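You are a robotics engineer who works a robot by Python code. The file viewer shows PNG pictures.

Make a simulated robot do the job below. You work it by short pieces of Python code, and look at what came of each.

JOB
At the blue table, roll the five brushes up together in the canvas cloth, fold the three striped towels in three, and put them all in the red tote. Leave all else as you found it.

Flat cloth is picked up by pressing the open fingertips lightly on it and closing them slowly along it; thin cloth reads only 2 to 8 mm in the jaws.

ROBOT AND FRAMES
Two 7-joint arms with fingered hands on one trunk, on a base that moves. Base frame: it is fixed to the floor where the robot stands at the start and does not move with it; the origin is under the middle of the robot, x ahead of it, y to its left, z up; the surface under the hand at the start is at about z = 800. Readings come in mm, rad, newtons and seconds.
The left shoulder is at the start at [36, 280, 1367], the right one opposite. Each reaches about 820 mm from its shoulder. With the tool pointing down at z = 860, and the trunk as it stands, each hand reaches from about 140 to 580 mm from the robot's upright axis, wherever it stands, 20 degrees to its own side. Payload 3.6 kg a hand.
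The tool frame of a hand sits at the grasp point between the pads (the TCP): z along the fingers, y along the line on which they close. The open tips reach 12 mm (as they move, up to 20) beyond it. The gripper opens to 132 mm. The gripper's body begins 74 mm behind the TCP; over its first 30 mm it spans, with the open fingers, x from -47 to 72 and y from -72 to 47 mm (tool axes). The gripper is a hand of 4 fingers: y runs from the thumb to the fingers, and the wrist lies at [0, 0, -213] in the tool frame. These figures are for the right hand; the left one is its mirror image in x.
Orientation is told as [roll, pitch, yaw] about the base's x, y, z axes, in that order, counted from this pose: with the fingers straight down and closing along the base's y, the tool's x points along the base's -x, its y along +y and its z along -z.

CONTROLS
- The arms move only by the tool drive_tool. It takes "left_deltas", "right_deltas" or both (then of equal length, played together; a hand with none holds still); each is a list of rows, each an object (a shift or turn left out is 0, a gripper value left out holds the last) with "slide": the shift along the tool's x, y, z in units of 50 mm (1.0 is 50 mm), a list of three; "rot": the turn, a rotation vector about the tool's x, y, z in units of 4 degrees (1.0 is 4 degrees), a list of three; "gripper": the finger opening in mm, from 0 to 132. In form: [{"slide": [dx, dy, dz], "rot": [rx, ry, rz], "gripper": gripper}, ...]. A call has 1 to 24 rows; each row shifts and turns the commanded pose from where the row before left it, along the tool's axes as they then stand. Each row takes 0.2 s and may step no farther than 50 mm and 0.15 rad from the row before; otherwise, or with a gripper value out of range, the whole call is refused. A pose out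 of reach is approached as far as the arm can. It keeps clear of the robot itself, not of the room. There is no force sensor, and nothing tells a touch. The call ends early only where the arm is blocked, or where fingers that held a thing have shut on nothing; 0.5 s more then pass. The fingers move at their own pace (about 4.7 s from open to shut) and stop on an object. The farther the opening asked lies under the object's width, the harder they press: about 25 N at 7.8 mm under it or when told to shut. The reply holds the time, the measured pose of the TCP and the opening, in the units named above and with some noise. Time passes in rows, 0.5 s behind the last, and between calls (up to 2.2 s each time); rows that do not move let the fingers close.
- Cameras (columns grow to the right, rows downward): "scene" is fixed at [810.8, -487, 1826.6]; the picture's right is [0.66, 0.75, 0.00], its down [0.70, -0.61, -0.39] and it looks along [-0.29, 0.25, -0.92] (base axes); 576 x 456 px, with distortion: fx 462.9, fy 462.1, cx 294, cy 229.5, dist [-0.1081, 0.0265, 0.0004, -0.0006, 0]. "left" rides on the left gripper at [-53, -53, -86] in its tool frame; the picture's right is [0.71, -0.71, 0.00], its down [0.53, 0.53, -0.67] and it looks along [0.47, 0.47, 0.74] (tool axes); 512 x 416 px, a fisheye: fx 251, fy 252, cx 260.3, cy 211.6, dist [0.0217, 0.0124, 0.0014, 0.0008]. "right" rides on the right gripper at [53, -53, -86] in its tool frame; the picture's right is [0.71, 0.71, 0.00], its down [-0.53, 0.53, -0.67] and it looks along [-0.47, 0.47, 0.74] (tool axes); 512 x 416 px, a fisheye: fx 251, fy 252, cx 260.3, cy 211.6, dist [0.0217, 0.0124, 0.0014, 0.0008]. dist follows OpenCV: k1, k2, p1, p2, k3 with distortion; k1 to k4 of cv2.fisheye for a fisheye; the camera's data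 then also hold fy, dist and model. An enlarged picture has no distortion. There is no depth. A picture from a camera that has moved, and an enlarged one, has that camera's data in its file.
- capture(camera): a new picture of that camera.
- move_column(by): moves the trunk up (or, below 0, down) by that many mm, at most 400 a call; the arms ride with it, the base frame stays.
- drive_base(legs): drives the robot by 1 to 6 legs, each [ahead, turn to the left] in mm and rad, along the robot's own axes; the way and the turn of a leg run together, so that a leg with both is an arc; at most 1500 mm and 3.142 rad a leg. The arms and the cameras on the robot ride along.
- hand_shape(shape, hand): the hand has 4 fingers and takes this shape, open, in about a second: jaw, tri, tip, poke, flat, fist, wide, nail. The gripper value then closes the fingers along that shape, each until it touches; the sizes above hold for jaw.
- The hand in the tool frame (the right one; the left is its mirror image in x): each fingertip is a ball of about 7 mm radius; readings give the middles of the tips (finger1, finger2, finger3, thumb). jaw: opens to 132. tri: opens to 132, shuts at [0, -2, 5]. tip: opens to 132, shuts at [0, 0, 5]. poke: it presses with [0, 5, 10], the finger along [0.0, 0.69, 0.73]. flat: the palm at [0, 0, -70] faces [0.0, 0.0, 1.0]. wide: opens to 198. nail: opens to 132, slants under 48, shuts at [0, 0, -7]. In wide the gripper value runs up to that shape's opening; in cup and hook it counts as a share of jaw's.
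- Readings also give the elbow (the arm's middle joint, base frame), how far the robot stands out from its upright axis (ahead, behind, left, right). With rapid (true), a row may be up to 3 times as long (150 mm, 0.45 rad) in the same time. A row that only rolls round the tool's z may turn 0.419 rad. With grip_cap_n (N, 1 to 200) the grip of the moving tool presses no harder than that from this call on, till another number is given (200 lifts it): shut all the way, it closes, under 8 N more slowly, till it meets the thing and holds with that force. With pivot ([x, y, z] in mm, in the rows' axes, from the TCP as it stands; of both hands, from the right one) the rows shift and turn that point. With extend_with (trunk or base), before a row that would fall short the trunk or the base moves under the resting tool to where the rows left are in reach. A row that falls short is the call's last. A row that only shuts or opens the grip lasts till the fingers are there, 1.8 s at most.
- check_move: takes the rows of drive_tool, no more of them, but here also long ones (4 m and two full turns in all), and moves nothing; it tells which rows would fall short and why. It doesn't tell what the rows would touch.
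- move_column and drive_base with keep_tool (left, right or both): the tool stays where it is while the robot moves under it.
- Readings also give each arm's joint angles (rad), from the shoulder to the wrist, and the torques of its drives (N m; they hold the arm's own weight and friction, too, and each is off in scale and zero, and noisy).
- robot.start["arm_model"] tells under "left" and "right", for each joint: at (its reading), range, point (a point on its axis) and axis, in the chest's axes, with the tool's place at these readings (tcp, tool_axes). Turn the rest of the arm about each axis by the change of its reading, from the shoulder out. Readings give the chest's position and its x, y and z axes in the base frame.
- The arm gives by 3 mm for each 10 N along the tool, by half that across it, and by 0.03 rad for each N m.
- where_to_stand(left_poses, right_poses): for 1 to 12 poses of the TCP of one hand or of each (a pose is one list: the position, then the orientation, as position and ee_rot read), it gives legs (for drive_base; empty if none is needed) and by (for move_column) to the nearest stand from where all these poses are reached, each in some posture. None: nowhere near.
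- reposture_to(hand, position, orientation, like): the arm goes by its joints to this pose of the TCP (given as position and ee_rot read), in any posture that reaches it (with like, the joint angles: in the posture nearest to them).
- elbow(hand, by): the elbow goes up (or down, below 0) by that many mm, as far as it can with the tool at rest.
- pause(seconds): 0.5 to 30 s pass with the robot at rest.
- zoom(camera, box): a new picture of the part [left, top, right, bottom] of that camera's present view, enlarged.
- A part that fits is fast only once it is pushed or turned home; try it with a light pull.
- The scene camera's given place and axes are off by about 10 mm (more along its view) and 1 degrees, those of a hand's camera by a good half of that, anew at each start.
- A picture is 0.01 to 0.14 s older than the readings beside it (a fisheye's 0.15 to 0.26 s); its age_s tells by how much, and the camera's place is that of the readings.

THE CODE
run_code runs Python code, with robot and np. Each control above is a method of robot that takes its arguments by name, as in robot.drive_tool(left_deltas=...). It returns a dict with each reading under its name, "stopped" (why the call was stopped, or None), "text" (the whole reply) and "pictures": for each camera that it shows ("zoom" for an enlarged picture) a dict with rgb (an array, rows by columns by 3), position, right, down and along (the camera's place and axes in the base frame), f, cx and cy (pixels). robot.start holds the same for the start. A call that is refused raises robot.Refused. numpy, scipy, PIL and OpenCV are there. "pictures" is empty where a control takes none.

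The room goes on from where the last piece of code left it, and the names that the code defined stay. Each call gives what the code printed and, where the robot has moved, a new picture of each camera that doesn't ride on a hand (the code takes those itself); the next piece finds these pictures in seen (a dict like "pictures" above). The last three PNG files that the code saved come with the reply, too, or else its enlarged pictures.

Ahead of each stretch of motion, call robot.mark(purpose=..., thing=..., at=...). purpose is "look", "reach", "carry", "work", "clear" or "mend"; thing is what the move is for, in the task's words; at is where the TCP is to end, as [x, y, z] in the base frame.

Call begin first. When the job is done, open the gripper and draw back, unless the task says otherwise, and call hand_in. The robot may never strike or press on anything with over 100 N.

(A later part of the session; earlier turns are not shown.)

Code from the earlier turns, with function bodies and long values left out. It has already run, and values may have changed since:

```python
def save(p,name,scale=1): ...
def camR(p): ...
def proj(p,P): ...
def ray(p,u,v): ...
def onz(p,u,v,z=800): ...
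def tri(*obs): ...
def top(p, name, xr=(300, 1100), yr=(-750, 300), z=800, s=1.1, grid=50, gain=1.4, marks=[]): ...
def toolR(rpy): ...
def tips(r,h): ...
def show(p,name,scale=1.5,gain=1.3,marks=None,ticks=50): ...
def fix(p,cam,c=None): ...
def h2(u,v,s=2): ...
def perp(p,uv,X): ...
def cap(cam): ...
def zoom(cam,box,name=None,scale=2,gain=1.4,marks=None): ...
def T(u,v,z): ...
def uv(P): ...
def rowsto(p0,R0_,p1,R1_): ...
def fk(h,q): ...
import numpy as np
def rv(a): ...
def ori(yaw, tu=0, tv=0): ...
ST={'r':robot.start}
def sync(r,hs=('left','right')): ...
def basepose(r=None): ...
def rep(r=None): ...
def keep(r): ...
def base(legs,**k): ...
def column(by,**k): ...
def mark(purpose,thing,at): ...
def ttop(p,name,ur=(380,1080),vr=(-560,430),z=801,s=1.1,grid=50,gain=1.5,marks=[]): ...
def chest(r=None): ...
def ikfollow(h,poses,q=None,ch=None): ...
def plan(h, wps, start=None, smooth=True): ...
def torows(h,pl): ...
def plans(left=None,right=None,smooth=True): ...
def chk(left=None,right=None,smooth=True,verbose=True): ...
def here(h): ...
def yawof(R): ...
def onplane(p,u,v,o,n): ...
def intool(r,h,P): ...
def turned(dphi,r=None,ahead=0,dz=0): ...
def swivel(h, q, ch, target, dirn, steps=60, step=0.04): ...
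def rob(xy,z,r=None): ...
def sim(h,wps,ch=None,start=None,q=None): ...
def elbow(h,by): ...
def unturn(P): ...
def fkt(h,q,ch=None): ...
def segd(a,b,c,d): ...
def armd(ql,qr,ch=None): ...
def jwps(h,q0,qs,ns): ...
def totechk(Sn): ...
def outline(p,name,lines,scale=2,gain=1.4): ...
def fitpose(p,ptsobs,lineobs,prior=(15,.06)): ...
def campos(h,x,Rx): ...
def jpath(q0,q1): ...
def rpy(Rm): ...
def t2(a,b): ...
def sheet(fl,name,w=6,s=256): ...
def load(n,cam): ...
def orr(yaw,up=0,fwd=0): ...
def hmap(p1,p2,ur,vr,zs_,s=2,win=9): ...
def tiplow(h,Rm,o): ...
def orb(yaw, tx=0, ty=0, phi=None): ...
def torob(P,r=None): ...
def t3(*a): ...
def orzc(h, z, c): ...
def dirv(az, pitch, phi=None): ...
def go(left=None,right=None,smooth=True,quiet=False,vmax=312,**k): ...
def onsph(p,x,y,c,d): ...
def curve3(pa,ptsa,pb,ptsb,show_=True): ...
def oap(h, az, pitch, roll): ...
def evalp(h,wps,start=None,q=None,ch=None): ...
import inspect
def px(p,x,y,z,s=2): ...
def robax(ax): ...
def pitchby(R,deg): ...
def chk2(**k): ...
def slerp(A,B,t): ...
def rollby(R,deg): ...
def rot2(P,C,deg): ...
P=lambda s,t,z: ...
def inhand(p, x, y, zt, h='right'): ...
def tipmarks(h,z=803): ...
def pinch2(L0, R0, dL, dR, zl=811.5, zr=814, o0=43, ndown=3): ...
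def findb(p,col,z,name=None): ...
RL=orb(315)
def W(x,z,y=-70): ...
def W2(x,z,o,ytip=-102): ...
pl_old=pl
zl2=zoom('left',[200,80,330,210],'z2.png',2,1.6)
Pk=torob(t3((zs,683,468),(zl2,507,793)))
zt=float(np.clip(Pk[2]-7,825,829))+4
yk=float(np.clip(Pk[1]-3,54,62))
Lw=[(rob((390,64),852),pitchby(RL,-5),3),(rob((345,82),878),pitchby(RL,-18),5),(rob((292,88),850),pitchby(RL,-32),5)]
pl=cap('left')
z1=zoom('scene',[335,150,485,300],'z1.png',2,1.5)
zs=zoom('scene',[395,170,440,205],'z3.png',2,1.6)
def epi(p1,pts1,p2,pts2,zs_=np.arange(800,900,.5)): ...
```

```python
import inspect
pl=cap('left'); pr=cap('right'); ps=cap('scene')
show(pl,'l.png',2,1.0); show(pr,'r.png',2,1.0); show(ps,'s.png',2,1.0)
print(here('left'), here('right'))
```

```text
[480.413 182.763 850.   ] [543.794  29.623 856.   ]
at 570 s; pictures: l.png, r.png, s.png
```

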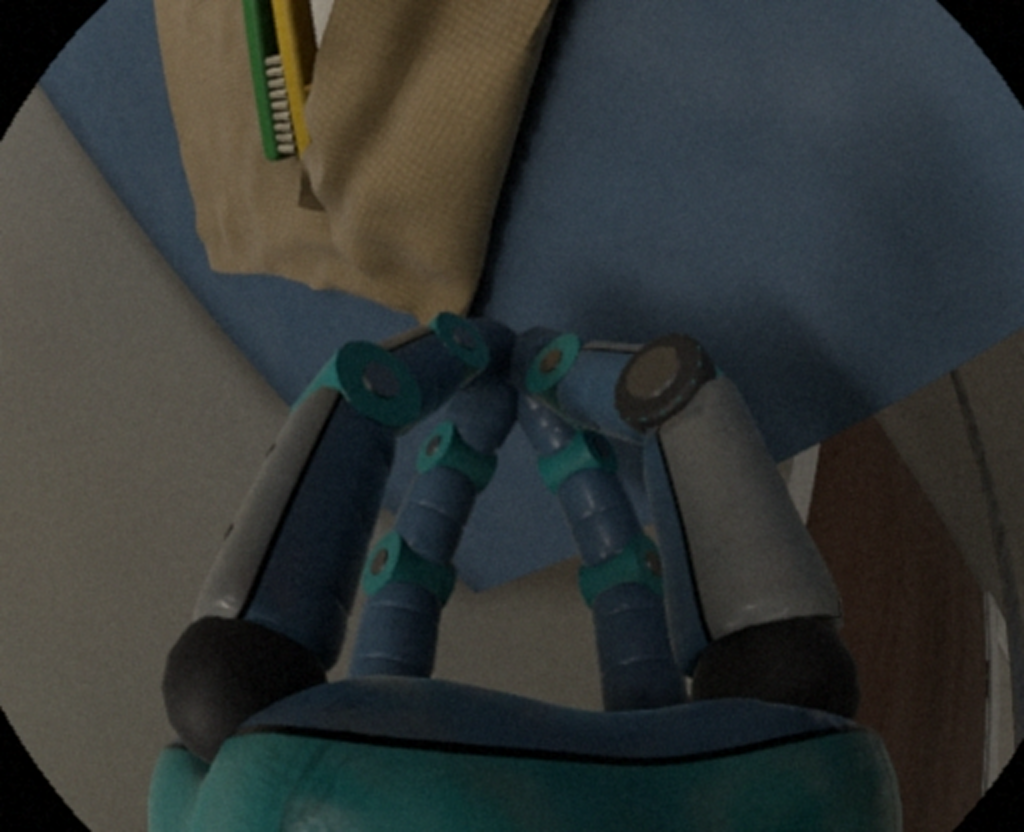

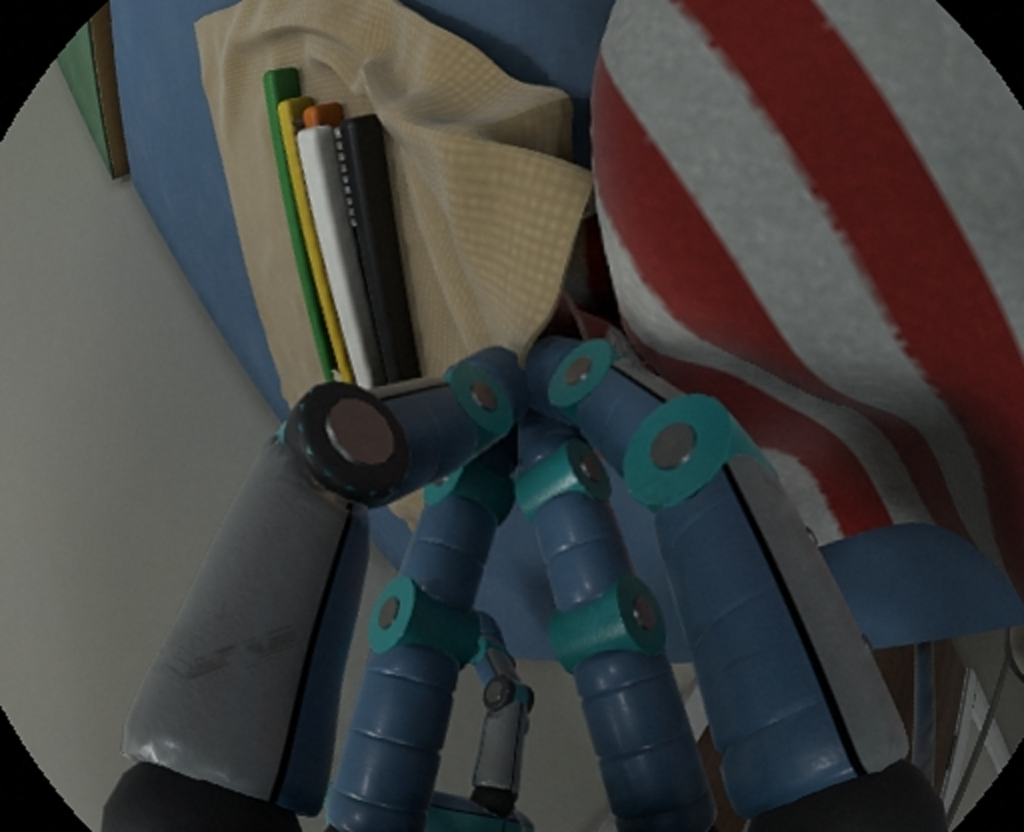

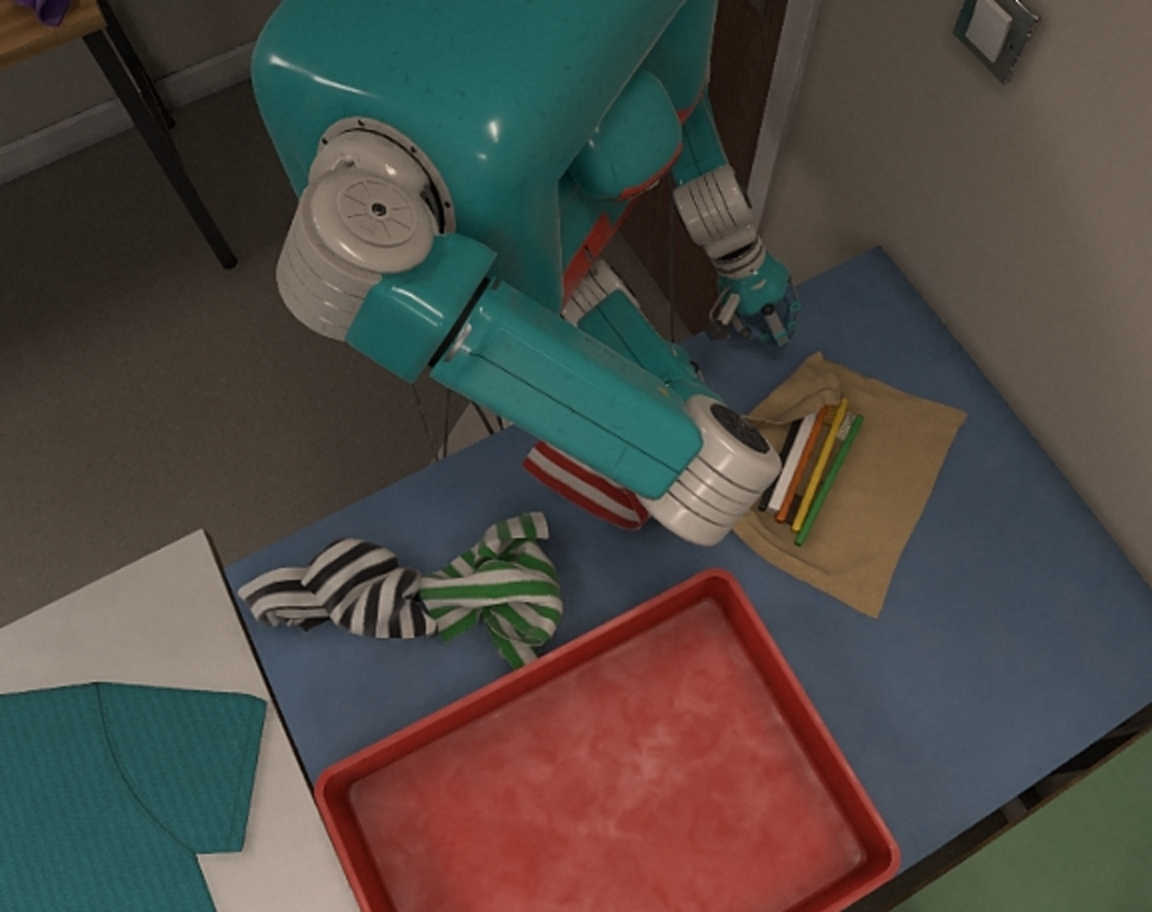

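```python
zoom('scene',[350,160,500,320],'z.png',2,1.4)
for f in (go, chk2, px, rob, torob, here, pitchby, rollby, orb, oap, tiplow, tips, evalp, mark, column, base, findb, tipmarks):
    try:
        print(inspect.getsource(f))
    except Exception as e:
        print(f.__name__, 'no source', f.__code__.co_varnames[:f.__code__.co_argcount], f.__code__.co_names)
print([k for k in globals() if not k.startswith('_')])
```

```text
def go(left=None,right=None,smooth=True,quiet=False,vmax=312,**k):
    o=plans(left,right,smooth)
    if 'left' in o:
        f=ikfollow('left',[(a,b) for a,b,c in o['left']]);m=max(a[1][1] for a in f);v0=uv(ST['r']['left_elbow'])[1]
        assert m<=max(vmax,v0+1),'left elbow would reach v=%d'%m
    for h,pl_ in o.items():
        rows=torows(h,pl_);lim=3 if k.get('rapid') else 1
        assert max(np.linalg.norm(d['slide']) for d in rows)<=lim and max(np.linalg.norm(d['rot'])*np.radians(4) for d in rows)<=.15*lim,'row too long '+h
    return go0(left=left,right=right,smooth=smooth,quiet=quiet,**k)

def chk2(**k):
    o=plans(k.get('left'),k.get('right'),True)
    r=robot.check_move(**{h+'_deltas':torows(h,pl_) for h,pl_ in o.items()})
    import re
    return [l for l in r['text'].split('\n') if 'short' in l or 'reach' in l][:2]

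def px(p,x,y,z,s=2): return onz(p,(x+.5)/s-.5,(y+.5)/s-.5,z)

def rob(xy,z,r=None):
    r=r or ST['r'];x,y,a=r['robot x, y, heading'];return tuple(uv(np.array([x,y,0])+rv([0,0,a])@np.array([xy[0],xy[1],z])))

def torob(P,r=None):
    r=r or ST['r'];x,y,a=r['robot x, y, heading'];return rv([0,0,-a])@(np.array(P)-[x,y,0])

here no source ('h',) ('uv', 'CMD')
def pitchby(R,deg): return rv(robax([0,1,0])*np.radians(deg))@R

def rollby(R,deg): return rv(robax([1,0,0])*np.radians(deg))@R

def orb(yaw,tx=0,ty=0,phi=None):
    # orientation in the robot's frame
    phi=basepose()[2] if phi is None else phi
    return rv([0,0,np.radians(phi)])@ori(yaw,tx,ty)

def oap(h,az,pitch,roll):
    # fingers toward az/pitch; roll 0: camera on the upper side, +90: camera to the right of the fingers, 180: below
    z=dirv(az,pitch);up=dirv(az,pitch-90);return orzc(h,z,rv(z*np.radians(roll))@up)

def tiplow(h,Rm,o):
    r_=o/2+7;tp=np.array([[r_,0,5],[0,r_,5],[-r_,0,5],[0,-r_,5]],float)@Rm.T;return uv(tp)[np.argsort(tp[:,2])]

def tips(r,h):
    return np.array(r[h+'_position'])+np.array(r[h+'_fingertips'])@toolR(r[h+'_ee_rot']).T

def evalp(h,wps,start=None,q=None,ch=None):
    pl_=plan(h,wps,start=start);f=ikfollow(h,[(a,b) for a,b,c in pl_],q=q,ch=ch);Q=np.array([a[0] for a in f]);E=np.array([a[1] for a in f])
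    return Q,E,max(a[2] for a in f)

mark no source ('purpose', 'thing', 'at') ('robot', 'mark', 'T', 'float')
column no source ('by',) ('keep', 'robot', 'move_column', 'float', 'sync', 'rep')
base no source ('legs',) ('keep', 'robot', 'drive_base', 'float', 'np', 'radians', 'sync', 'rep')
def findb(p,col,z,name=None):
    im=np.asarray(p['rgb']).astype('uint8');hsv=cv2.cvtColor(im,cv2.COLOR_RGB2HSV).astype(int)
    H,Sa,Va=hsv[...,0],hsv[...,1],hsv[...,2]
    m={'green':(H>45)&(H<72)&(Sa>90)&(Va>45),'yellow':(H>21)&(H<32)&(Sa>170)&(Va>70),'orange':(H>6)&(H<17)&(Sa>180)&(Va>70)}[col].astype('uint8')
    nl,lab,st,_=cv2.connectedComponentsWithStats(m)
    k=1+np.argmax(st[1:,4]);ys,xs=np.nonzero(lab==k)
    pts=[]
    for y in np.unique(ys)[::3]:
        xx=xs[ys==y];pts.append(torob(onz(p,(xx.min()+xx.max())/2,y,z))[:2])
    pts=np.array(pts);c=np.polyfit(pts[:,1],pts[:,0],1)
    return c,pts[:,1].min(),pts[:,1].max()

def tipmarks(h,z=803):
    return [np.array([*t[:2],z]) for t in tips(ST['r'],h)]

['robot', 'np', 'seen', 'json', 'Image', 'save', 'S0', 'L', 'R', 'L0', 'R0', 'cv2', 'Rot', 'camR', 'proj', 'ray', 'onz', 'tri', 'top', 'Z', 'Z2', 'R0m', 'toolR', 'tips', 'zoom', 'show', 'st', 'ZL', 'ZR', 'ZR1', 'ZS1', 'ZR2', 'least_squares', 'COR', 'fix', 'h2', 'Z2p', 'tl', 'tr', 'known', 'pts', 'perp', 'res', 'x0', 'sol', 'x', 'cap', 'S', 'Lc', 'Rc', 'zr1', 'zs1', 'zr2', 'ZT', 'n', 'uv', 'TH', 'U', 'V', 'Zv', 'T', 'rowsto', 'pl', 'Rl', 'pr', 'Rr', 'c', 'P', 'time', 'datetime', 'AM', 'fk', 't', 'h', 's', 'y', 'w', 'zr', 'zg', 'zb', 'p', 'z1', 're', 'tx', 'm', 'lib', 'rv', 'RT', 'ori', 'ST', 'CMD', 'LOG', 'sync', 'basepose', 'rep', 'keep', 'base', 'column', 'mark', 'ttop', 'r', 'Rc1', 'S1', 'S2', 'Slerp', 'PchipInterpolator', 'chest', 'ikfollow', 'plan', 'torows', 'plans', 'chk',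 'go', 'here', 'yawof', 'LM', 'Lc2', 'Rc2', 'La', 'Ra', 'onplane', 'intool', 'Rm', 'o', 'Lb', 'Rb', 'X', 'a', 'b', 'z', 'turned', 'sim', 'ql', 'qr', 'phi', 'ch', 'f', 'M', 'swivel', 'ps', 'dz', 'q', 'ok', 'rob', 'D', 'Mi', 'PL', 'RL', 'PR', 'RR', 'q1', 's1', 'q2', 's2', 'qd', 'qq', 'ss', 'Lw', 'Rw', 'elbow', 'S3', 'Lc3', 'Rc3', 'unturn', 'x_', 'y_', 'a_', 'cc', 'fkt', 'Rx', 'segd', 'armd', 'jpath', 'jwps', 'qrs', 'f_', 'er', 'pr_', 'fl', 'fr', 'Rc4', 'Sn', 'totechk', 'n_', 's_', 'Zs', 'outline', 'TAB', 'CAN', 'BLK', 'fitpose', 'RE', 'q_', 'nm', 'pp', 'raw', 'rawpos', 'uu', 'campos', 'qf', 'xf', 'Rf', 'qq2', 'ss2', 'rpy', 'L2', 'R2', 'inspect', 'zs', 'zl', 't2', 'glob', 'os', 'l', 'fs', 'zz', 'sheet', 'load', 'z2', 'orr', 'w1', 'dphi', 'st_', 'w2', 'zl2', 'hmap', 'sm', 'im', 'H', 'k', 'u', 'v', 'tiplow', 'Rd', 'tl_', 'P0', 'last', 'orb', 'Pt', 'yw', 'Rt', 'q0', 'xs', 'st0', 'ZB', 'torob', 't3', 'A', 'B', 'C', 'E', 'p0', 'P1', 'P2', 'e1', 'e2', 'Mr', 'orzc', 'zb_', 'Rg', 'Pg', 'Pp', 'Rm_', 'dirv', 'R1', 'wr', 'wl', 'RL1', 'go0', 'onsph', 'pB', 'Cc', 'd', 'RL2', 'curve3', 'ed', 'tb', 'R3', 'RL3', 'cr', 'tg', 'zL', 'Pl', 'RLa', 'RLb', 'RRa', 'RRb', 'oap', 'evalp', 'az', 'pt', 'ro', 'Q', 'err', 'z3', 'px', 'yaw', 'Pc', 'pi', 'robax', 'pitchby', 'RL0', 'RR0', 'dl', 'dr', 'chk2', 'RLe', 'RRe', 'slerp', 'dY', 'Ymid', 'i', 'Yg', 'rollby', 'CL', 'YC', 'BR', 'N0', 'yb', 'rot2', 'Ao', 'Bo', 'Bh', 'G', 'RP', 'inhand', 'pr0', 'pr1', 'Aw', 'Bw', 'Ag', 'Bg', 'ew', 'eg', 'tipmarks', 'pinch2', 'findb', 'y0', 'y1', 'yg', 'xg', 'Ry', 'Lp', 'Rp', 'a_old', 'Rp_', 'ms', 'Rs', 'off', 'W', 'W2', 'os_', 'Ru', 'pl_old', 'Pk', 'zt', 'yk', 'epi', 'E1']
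at 570 s; pictures: z.png
```

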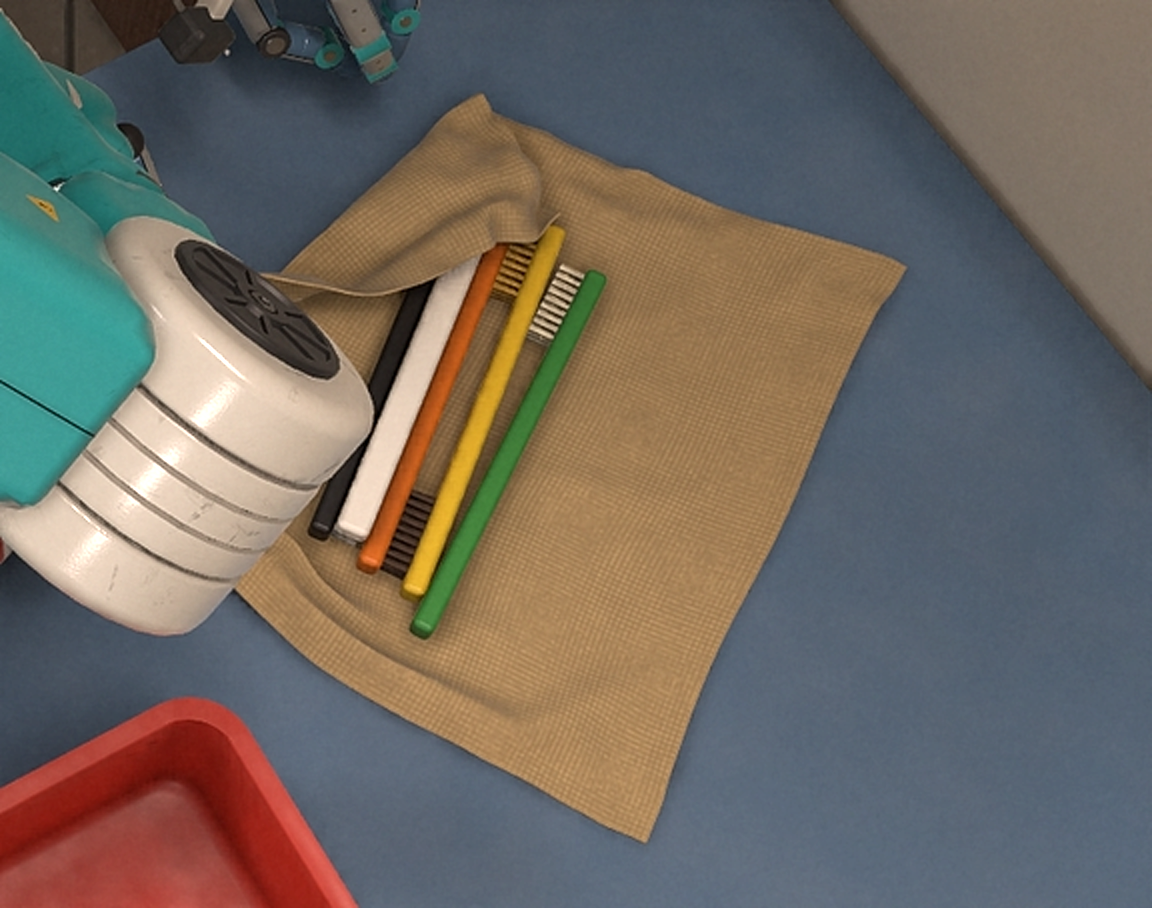

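```python
zoom('right',[120,20,230,200],'z1.png',2,1.8)
zoom('scene',[380,190,440,250],'z2.png',2,1.5)
zoom('left',[105,0,225,120],'z3.png',2,2.0)
```

```text
at 570 s; pictures: z1.png, z2.png, z3.png
```

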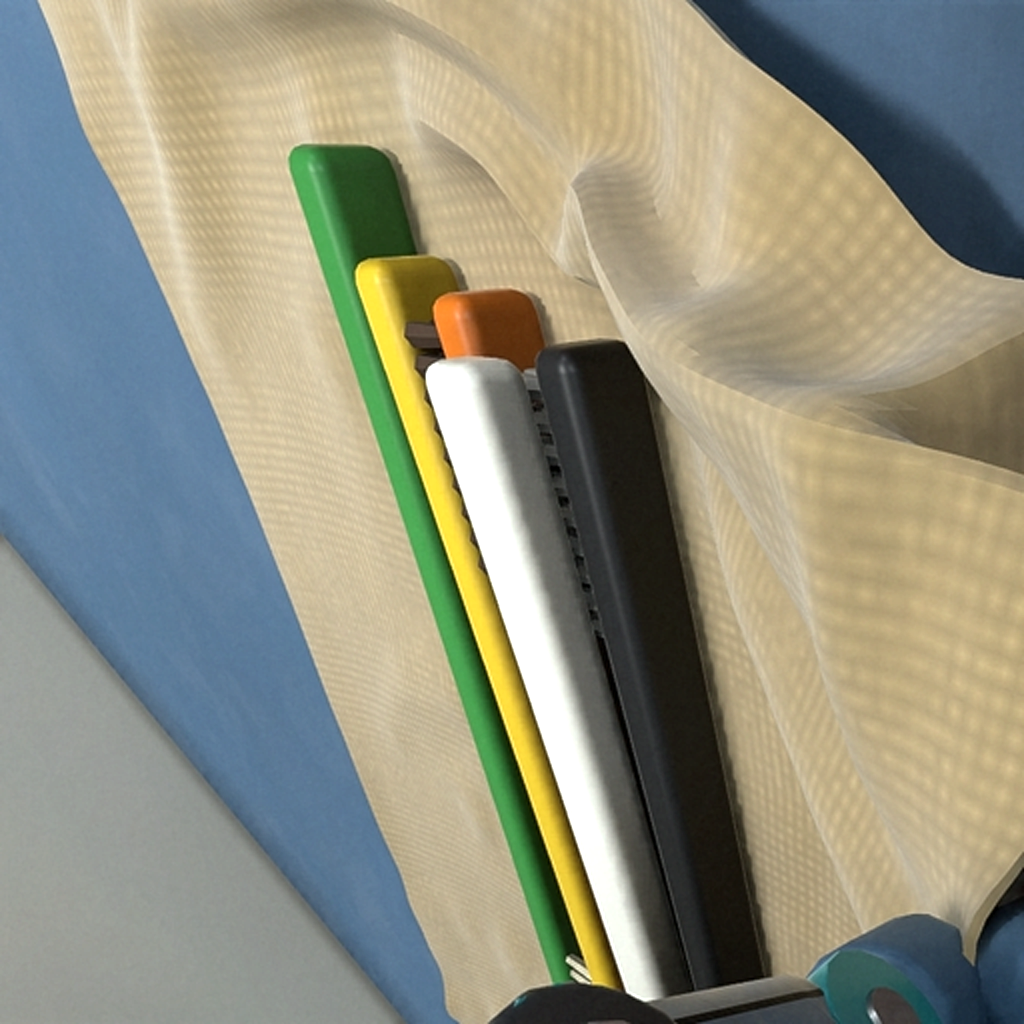

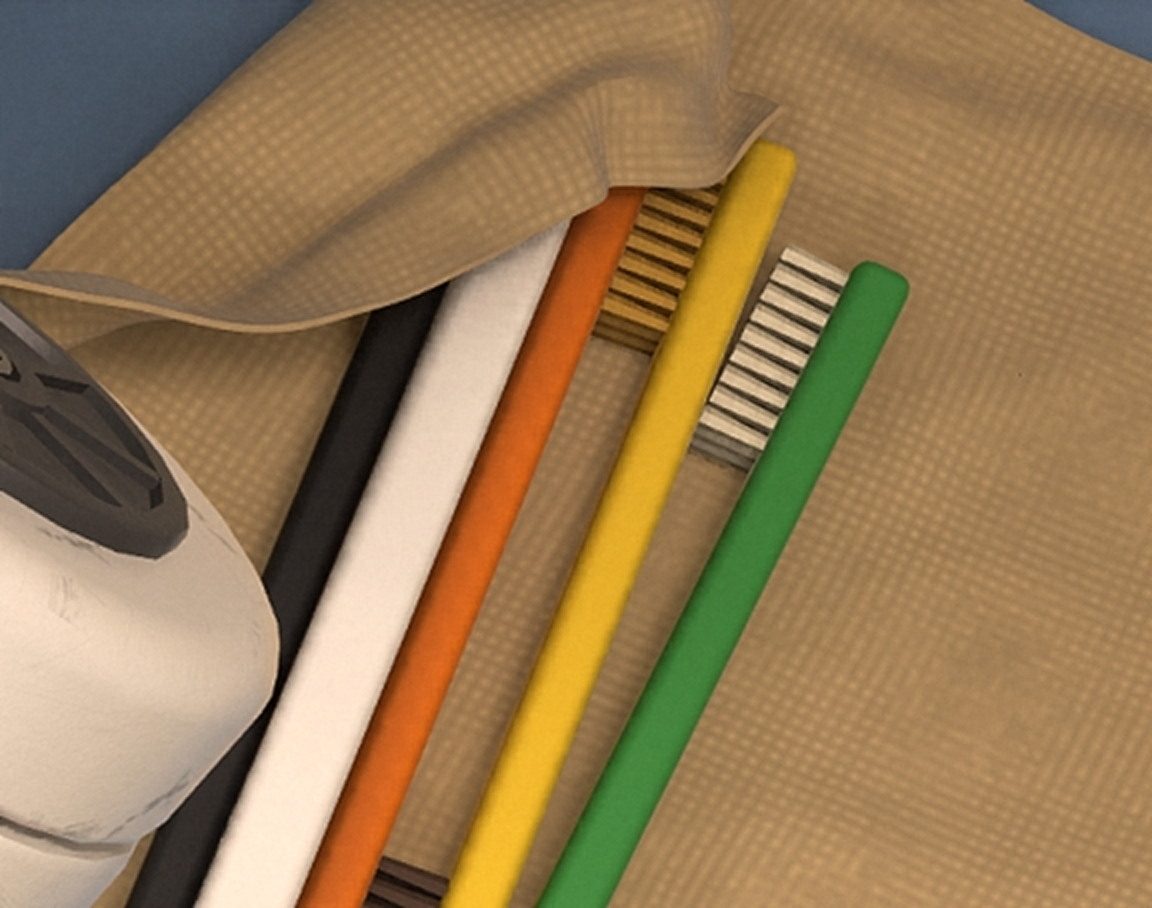

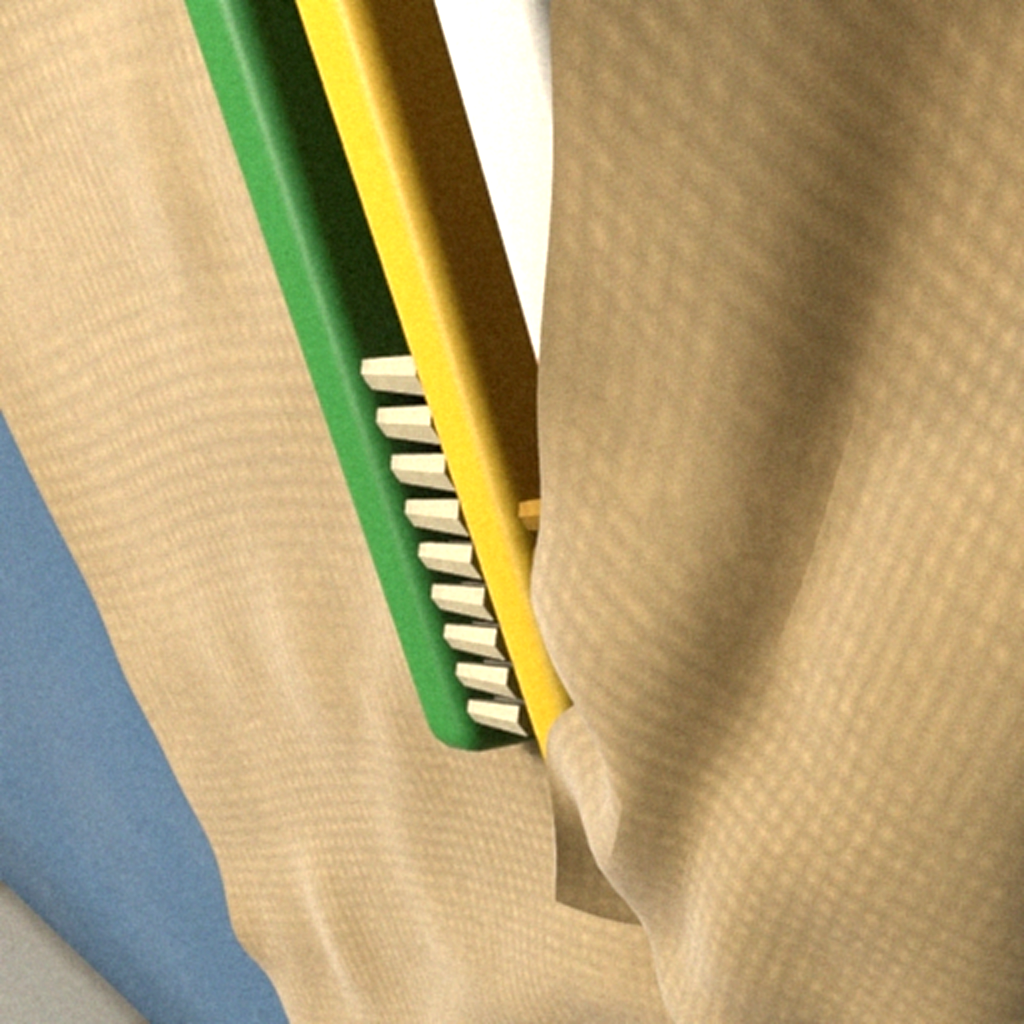

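```python
wl=[(rob((350,55),872),pitchby(RL,-18),4,20),(rob((415,-5),862),pitchby(RL,-4),4,30),(rob((434,-22),842),RL,3,30)]
print(chk2(left=wl))
Q,E,err=evalp('left',wl);print(Q[-1].round(2),Q[:,5].min(),E[:,1].max(),err)
mark('reach','green brush',rob((434,-22),826))
r=go(left=wl)
pl=cap('left');show(pl,'l.png',2,1.4,marks=tipmarks('left',817))
for c in ('green','yellow','orange'):
    try: print(c,findb(pl,c,817))
    except Exception as e: print(c,e)
print([torob(t).round(1) for t in tips(ST['r'],'left')])
```

```text
['every row is in reach']
[ 0.67 -0.27 -0.46  0.99  0.12 -1.64  1.5 ] -1.7791717831798073 229.42667244454992 0.02700520472433986
t 573.5 stopped None base [283.1 -49.8  32.9] chest [ 287.  -49. 1289.] out [480.0, 260.0, 350.0, 350.0]
  left [662.  167.  842.3] err [ 2.6 -0.5  0.3] 0.008 open 29.0 elbow [ 387.  259. 1086.] q [ 0.82 -0.08 -0.84  1.    0.58 -1.55  1.74]
  right [545.4  29.6 856.1] err [ 1.6 -0.   0.1] 0.008 open 0.0 elbow [ 685.  -88. 1154.] q [ 1.17  0.15 -2.13  2.07  0.32 -1.73  0.17]
green (array([  0.031, 430.161]), np.float64(-102.31073944597061), np.float64(-19.75571994615439))
yellow (array([ -0.065, 409.586]), np.float64(-102.99081332740104), np.float64(-39.198212086114765))
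orange (array([ -0.058, 390.536]), np.float64(-105.55624348056591), np.float64(-36.792719675473656))
[array([452.2, -39.8, 837.6]), array([450.5,  -8.8, 836.9]), array([420. ,  -8.9, 836.9]), array([419.9, -39.4, 836.5])]
at 573 s; pictures: scene, l.png
```

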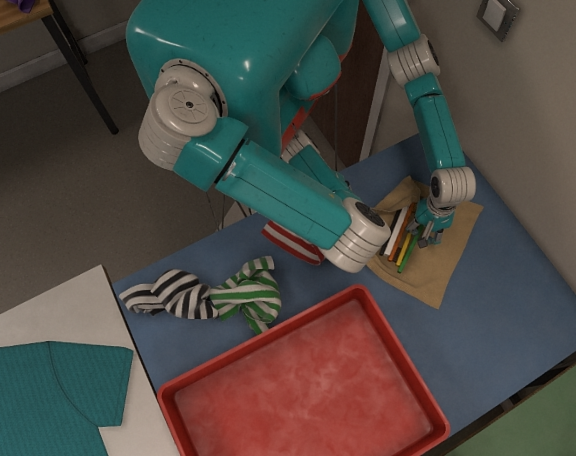

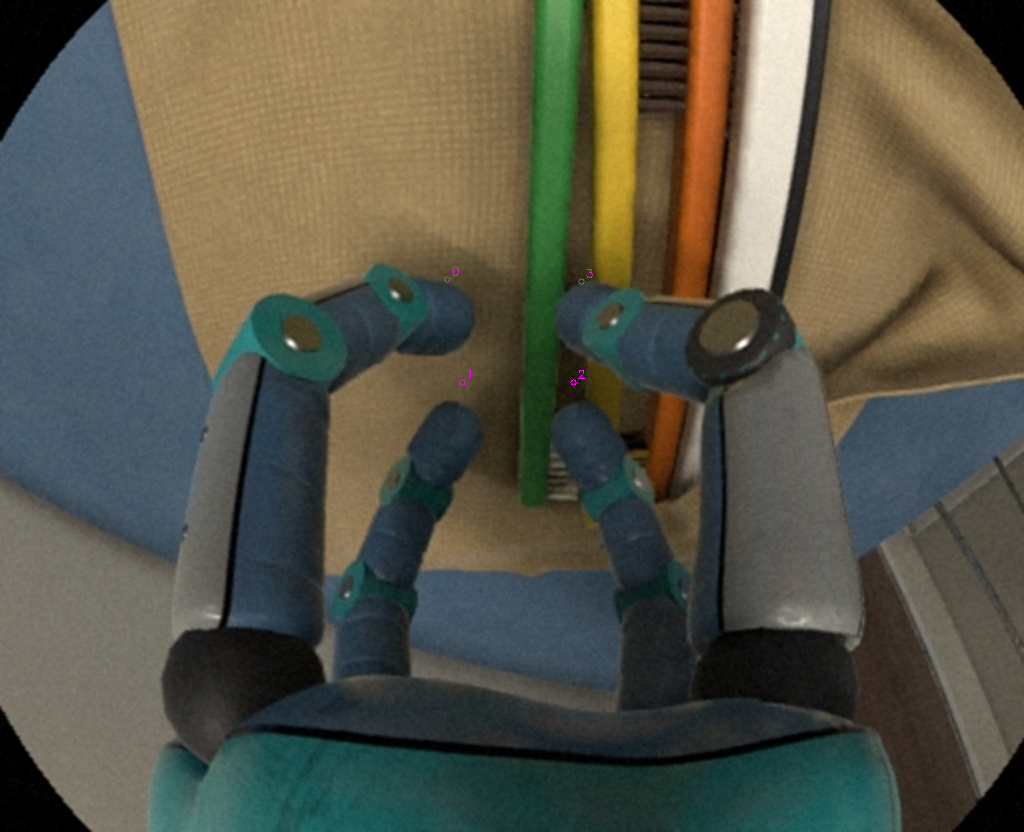

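```python
wl=[(rob((434.5,-21),826.5),RL,3,30),(rob((440,-21),825.5),RL,2,30),(rob((445.5,-21),821),RL,2,30),(rob((446,-21),815.5),RL,2,30),(None,None,1,0)]
r=go(left=wl,smooth=False,grip_cap_n=9)
pl=cap('left');show(pl,'l.png',2,1.4)
zoom('scene',[380,180,470,290],'z.png',2,1.4)
for c in ('green','yellow','orange'):
    try: print(c,findb(pl,c,817))
    except Exception as e: print(c,e)
print([torob(t).round(1) for t in tips(ST['r'],'left')])
```

```text
t 576.8 stopped None base [283.1 -49.8  32.9] chest [ 287.  -49. 1289.] out [500.0, 260.0, 360.0, 350.0]
  left [671.1 174.8 814.8] err [ 2.2 -0.1 -0.7] 0.008 open 13.1 elbow [ 396.  247. 1093.] q [ 0.85 -0.13 -0.84  0.81  0.57 -1.43  1.67]
  right [545.5  29.6 856.1] err [ 1.7 -0.   0.1] 0.008 open 0.0 elbow [ 685.  -88. 1154.] q [ 1.17  0.15 -2.13  2.07  0.32 -1.73  0.17]
green (array([ -0.029, 447.331]), np.float64(-97.8071884889638), np.float64(-29.96731050354388))
yellow (array([ -0.073, 410.207]), np.float64(-100.35827509653193), np.float64(-44.807346146212005))
orange (array([ -0.07 , 390.738]), np.float64(-104.75693352906104), np.float64(-29.688061064820698))
[array([457.8, -31.9, 809.6]), array([456.7, -13.5, 810.5]), array([438.9, -13.4, 811. ]), array([439.4, -30.6, 809.5])]
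at 577 s; pictures: scene, l.png, z.png
```

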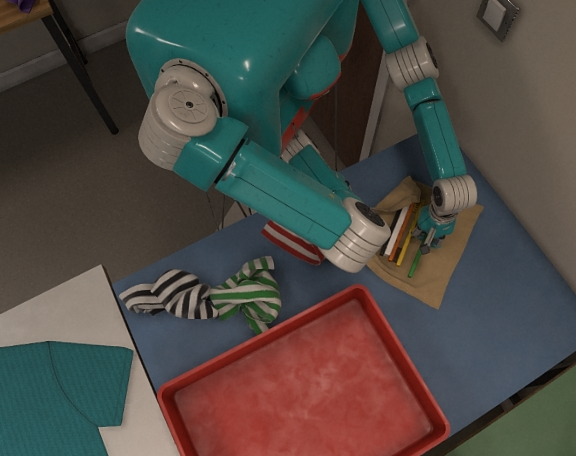

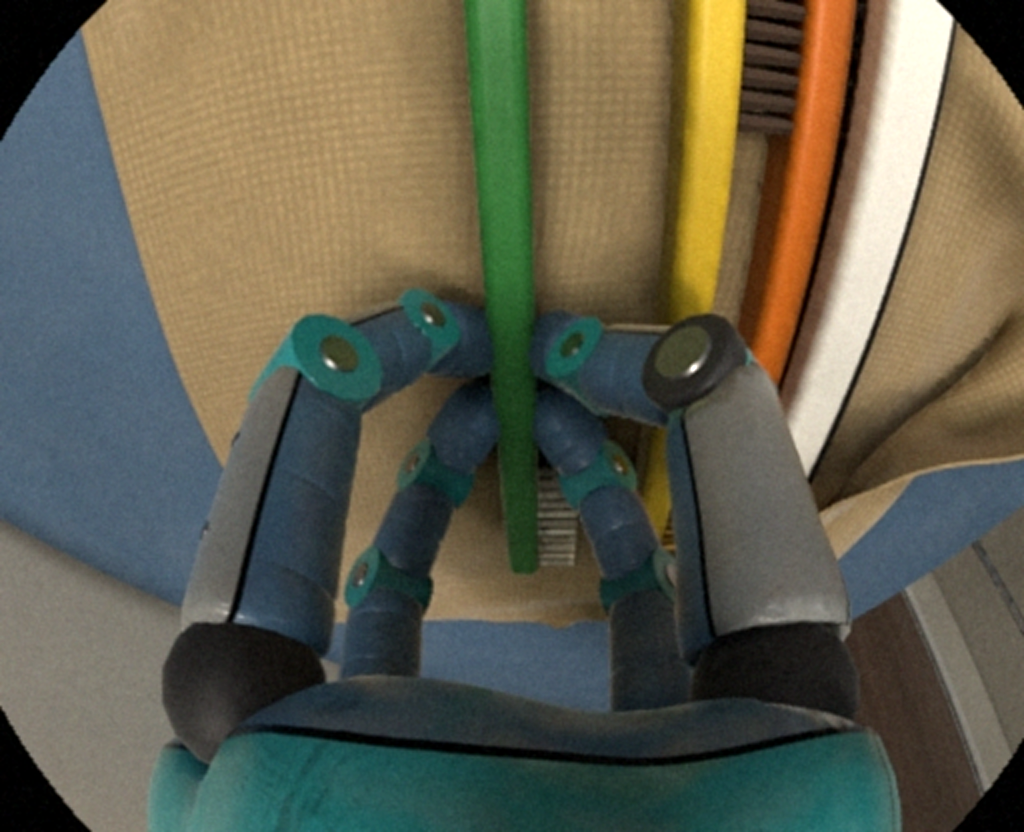

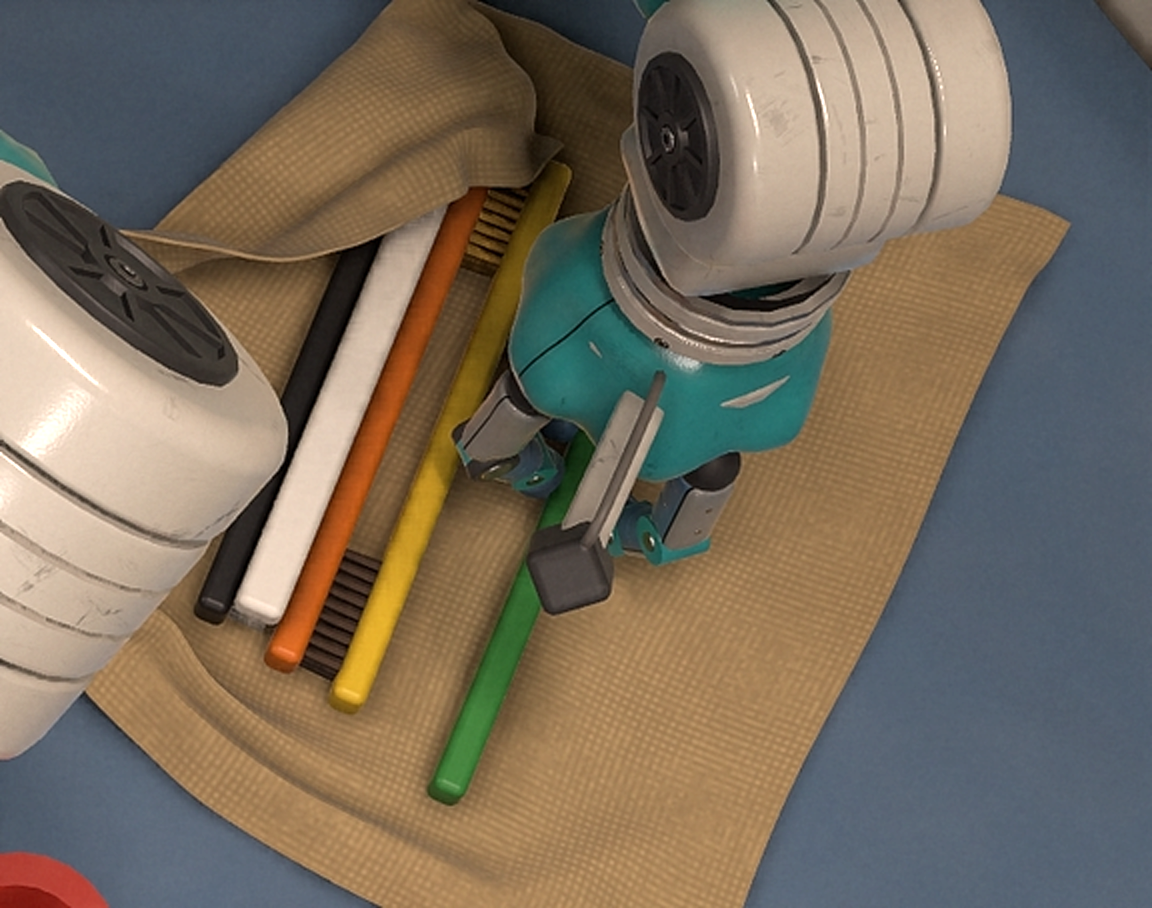

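```python
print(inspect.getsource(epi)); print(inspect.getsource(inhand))
zs=zoom('scene',[380,180,470,290],'z.png',2,1.4)
zl=zoom('left',[380,170,512,300],'z2.png',2,1.6)
print(type(zs))
```

```text
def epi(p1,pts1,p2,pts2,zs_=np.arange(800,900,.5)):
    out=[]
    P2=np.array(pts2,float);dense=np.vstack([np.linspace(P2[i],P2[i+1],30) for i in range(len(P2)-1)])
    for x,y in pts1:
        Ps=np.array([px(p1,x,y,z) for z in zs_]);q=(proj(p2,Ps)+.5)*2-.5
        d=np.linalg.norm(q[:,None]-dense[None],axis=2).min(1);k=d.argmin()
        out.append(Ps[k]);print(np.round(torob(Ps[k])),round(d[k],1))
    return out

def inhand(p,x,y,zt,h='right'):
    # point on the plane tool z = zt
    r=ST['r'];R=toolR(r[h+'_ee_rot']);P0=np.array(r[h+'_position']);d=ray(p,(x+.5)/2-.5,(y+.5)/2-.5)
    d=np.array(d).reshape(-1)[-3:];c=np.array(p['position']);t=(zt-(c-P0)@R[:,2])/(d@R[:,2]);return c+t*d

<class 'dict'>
at 577 s; pictures: z.png, z2.png
```

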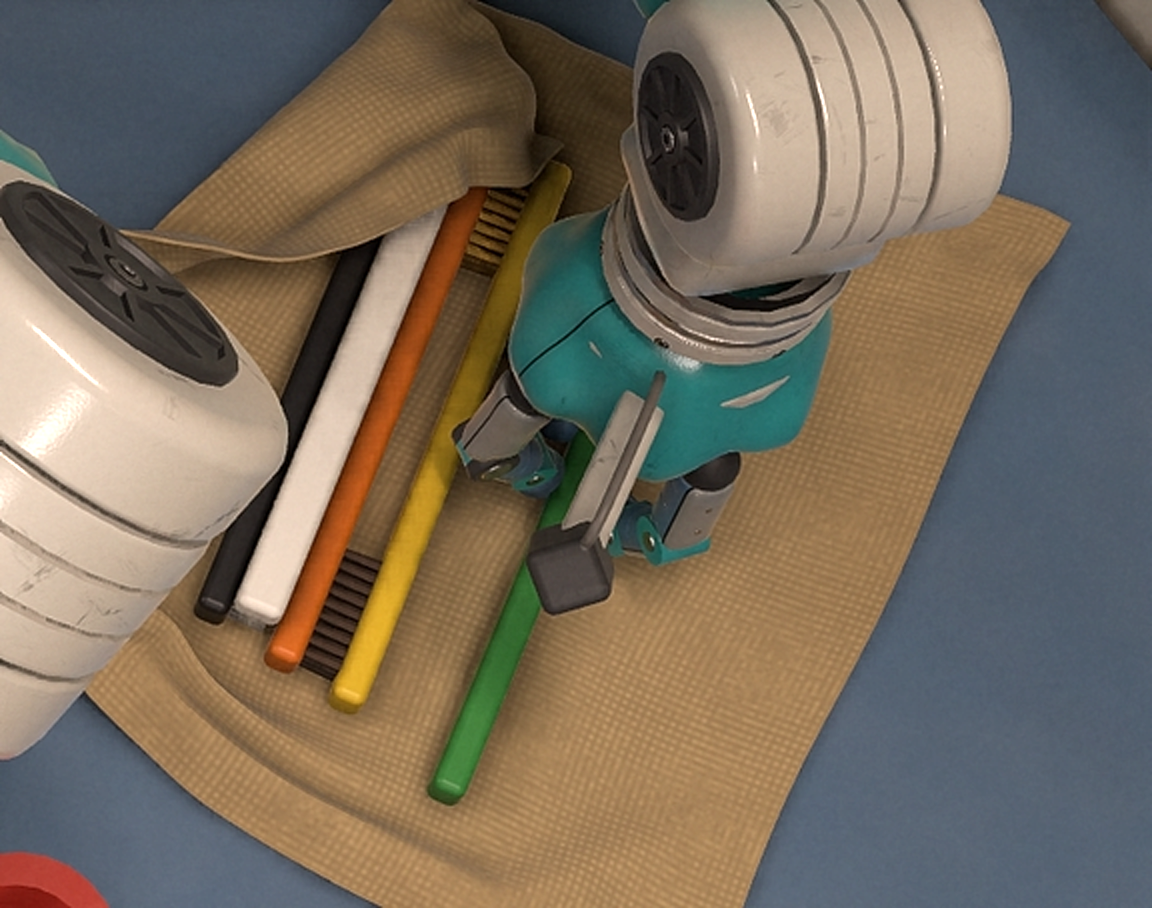

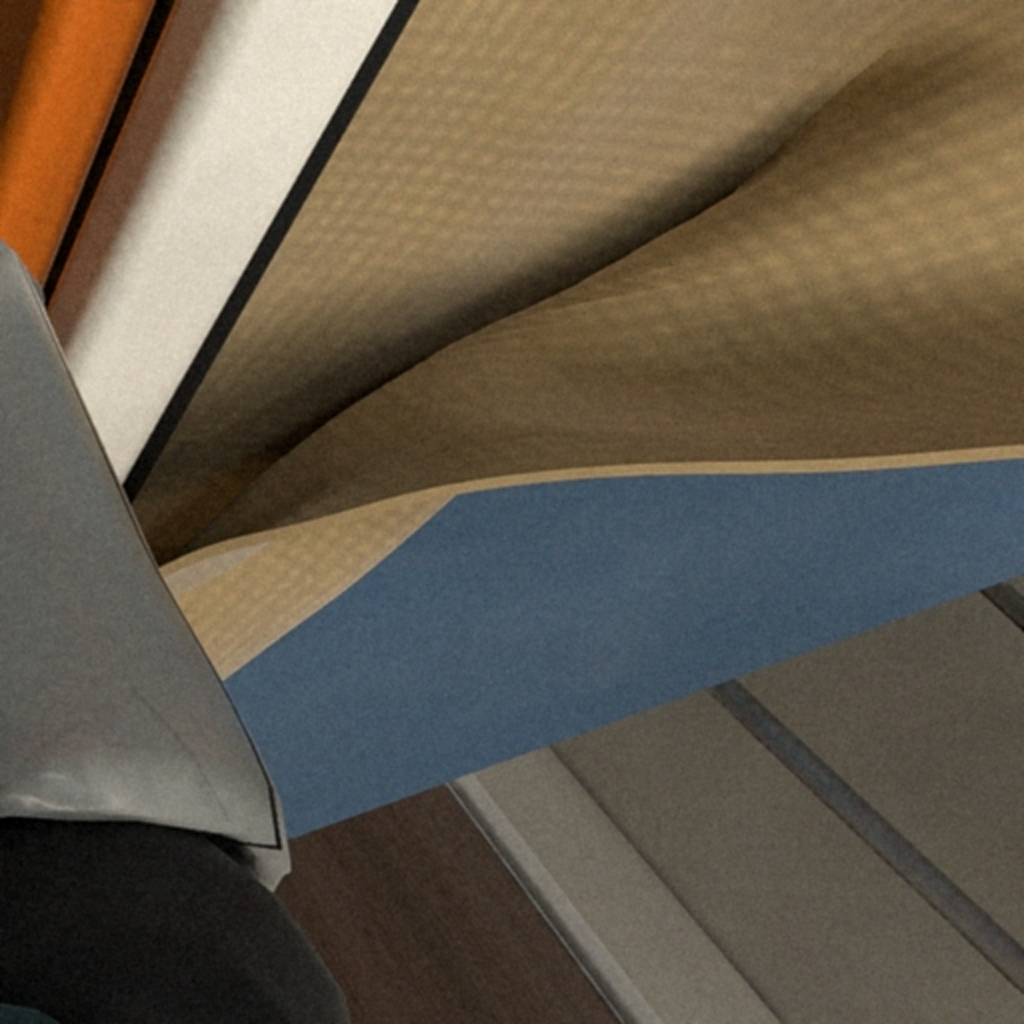

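```python
E1=epi(zs,[(130,233),(200,251),(260,260),(320,255),(350,247),(380,236)],zl,[(160,568),(230,540),(340,514),(450,487),(570,472),(720,467),(870,463),(1023,452)])
print('fold',[torob(px(zs,x,y,812)).round() for x,y in [(160,228),(250,135),(330,65),(392,2)]])
print('green end',torob(px(pl,525,572,817)).round(1),'right end',torob(px(zs,448,788,817)).round(1))
print('white',torob(px(zs,260,608,826)).round(1),torob(px(zs,412,225,826)).round(1),'black',torob(px(zs,212,603,817)).round(1),torob(px(zs,368,245,817)).round(1),'yel',torob(px(zs,347,693,817)).round(1),torob(px(zs,560,172,817)).round(1))
print('white(left cam)',[torob(px(pl,x,y,826)).round(1) for x,y in [(930,20),(900,200),(830,420)]])
print('tcp',torob(ST['r']['left_position']).round(1))
```

```text
[302. -29. 830.] 92.1
[324. -32. 845.] 0.6
[340. -23. 838.] 1.5
[355. -10. 832.] 1.3
[362.  -2. 829.] 0.7
[368.   6. 829.] 11.8
fold [array([309., -14., 812.]), array([320.,  28., 812.]), array([332.,  62., 812.]), array([340.,  91., 812.])]
green end [444.8  44.9 817. ] right end [ 453.9 -138.5  817. ]
white [ 384.8 -117.7  826. ] [375.5  15.5 826. ] black [ 372.  -119.1  817. ] [366.5   8.  817. ] yel [ 417.4 -125.9  817. ] [408.2  58.2 817. ]
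white(left cam) [array([ 384.7, -105.3,  826. ]), array([381.7, -75.1, 826. ]), array([377.8, -25.5, 826. ])]
tcp [447.8 -22.3 814.8]
at 577 s; pictures: none, as the robot has not moved
```

```python
GOFF=np.array([-3,67.2,-5.])
def gp(end,az,tilt,pitch=0):
    Mr=rv([0,0,np.radians(az-92.8)])@rv([-np.radians(tilt),0,0])@rv([0,np.radians(pitch),0])
    P=np.array(end,float)-Mr@GOFF
    Hh=rv([0,0,ST['r']['robot x, y, heading'][2]])
    return rob(P[:2],P[2]),Hh@Mr@Hh.T@RL,P
def gw(end,az,tilt,pitch,n):
    a,b,P=gp(end,az,tilt,pitch);print(P.round());return (a,b,n)
w1=[gw((443,44,828),93,0,0,2),gw((400,0,846),101,9,0,3),gw((358,-36,836),108,18,0,3),gw((350,-32,818),108,19,0,2)]
w2=[gw((343,18,818),108,19,0,3),gw((340,45,848),112,2,-6,3),gw((315,80,862),122,-4,-14,3),gw((275,103,850),132,4,-22,3),gw((228,120,836),138,12,-28,3)]
print(chk2(left=w1))
Q,E,err=evalp('left',w1+w2);print(Q[-1].round(2),Q[:,5].min(),E[:,1].max(),err)
print(Q[::3].round(2))
```

```text
[446. -23. 833.]
[412. -64. 861.]
[377. -95. 862.]
[369. -91. 845.]
[362. -41. 845.]
[364. -17. 856.]
[349.  22. 863.]
[318.  52. 860.]
[274.  75. 856.]
['every row is in reach']
[ 0.24  0.18 -1.22  1.95 -0.27 -1.9   2.81] -1.9093038967745477 267.61258085866933 0.022505273455630682
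[[ 0.85 -0.12 -0.84  0.85  0.57 -1.46  1.68]
 [ 0.78 -0.09 -0.81  1.09  0.56 -1.53  1.85]
 [ 0.63 -0.12 -0.83  1.28  0.48 -1.48  2.04]
 [ 0.54 -0.09 -0.85  1.35  0.44 -1.4   2.07]
 [ 0.46  0.04 -0.84  1.53  0.47 -1.45  2.05]
 [ 0.56 -0.03 -0.91  1.47  0.33 -1.73  2.21]
 [ 0.52  0.   -0.97  1.58  0.19 -1.9   2.39]
 [ 0.37  0.1  -1.07  1.81 -0.03 -1.91  2.62]
 [ 0.24  0.18 -1.22  1.95 -0.27 -1.9   2.81]]
at 577 s; pictures: scene
```

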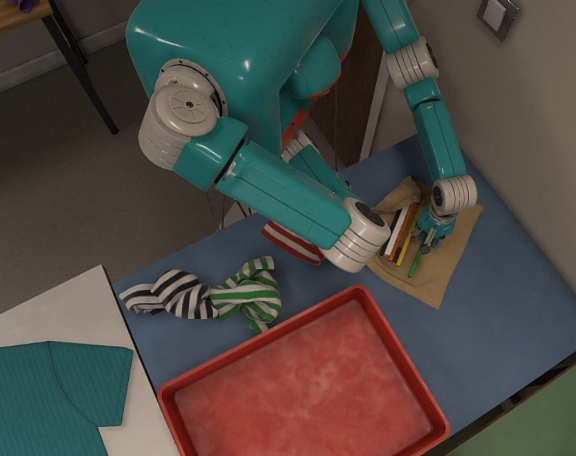

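```python
mark('work','canvas corner (turn it back with the green brush)',w1[-1][0])
r=go(left=w1)
pl=cap('left');show(pl,'l.png',2,1.4)
pr=cap('right');show(pr,'r.png',2,1.4)
zs=zoom('scene',[360,170,470,290],'z.png',2,1.4)
```

```text
t 579.3 stopped None base [283.1 -49.8  32.9] chest [ 287.  -50. 1290.] out [410.0, 260.0, 350.0, 350.0]
  left [645.   74.2 844.7] err [ 2.6 -0.2  0.1] 0.002 open 13.5 elbow [ 328.  236. 1033.] q [ 0.54 -0.09 -0.85  1.34  0.45 -1.4   2.07]
  right [545.4  29.5 856.1] err [ 1.6 -0.1  0.1] 0.008 open 0.0 elbow [ 685.  -88. 1154.] q [ 1.17  0.15 -2.13  2.07  0.32 -1.73  0.17]
at 579 s; pictures: scene, l.png, r.png, z.png
```

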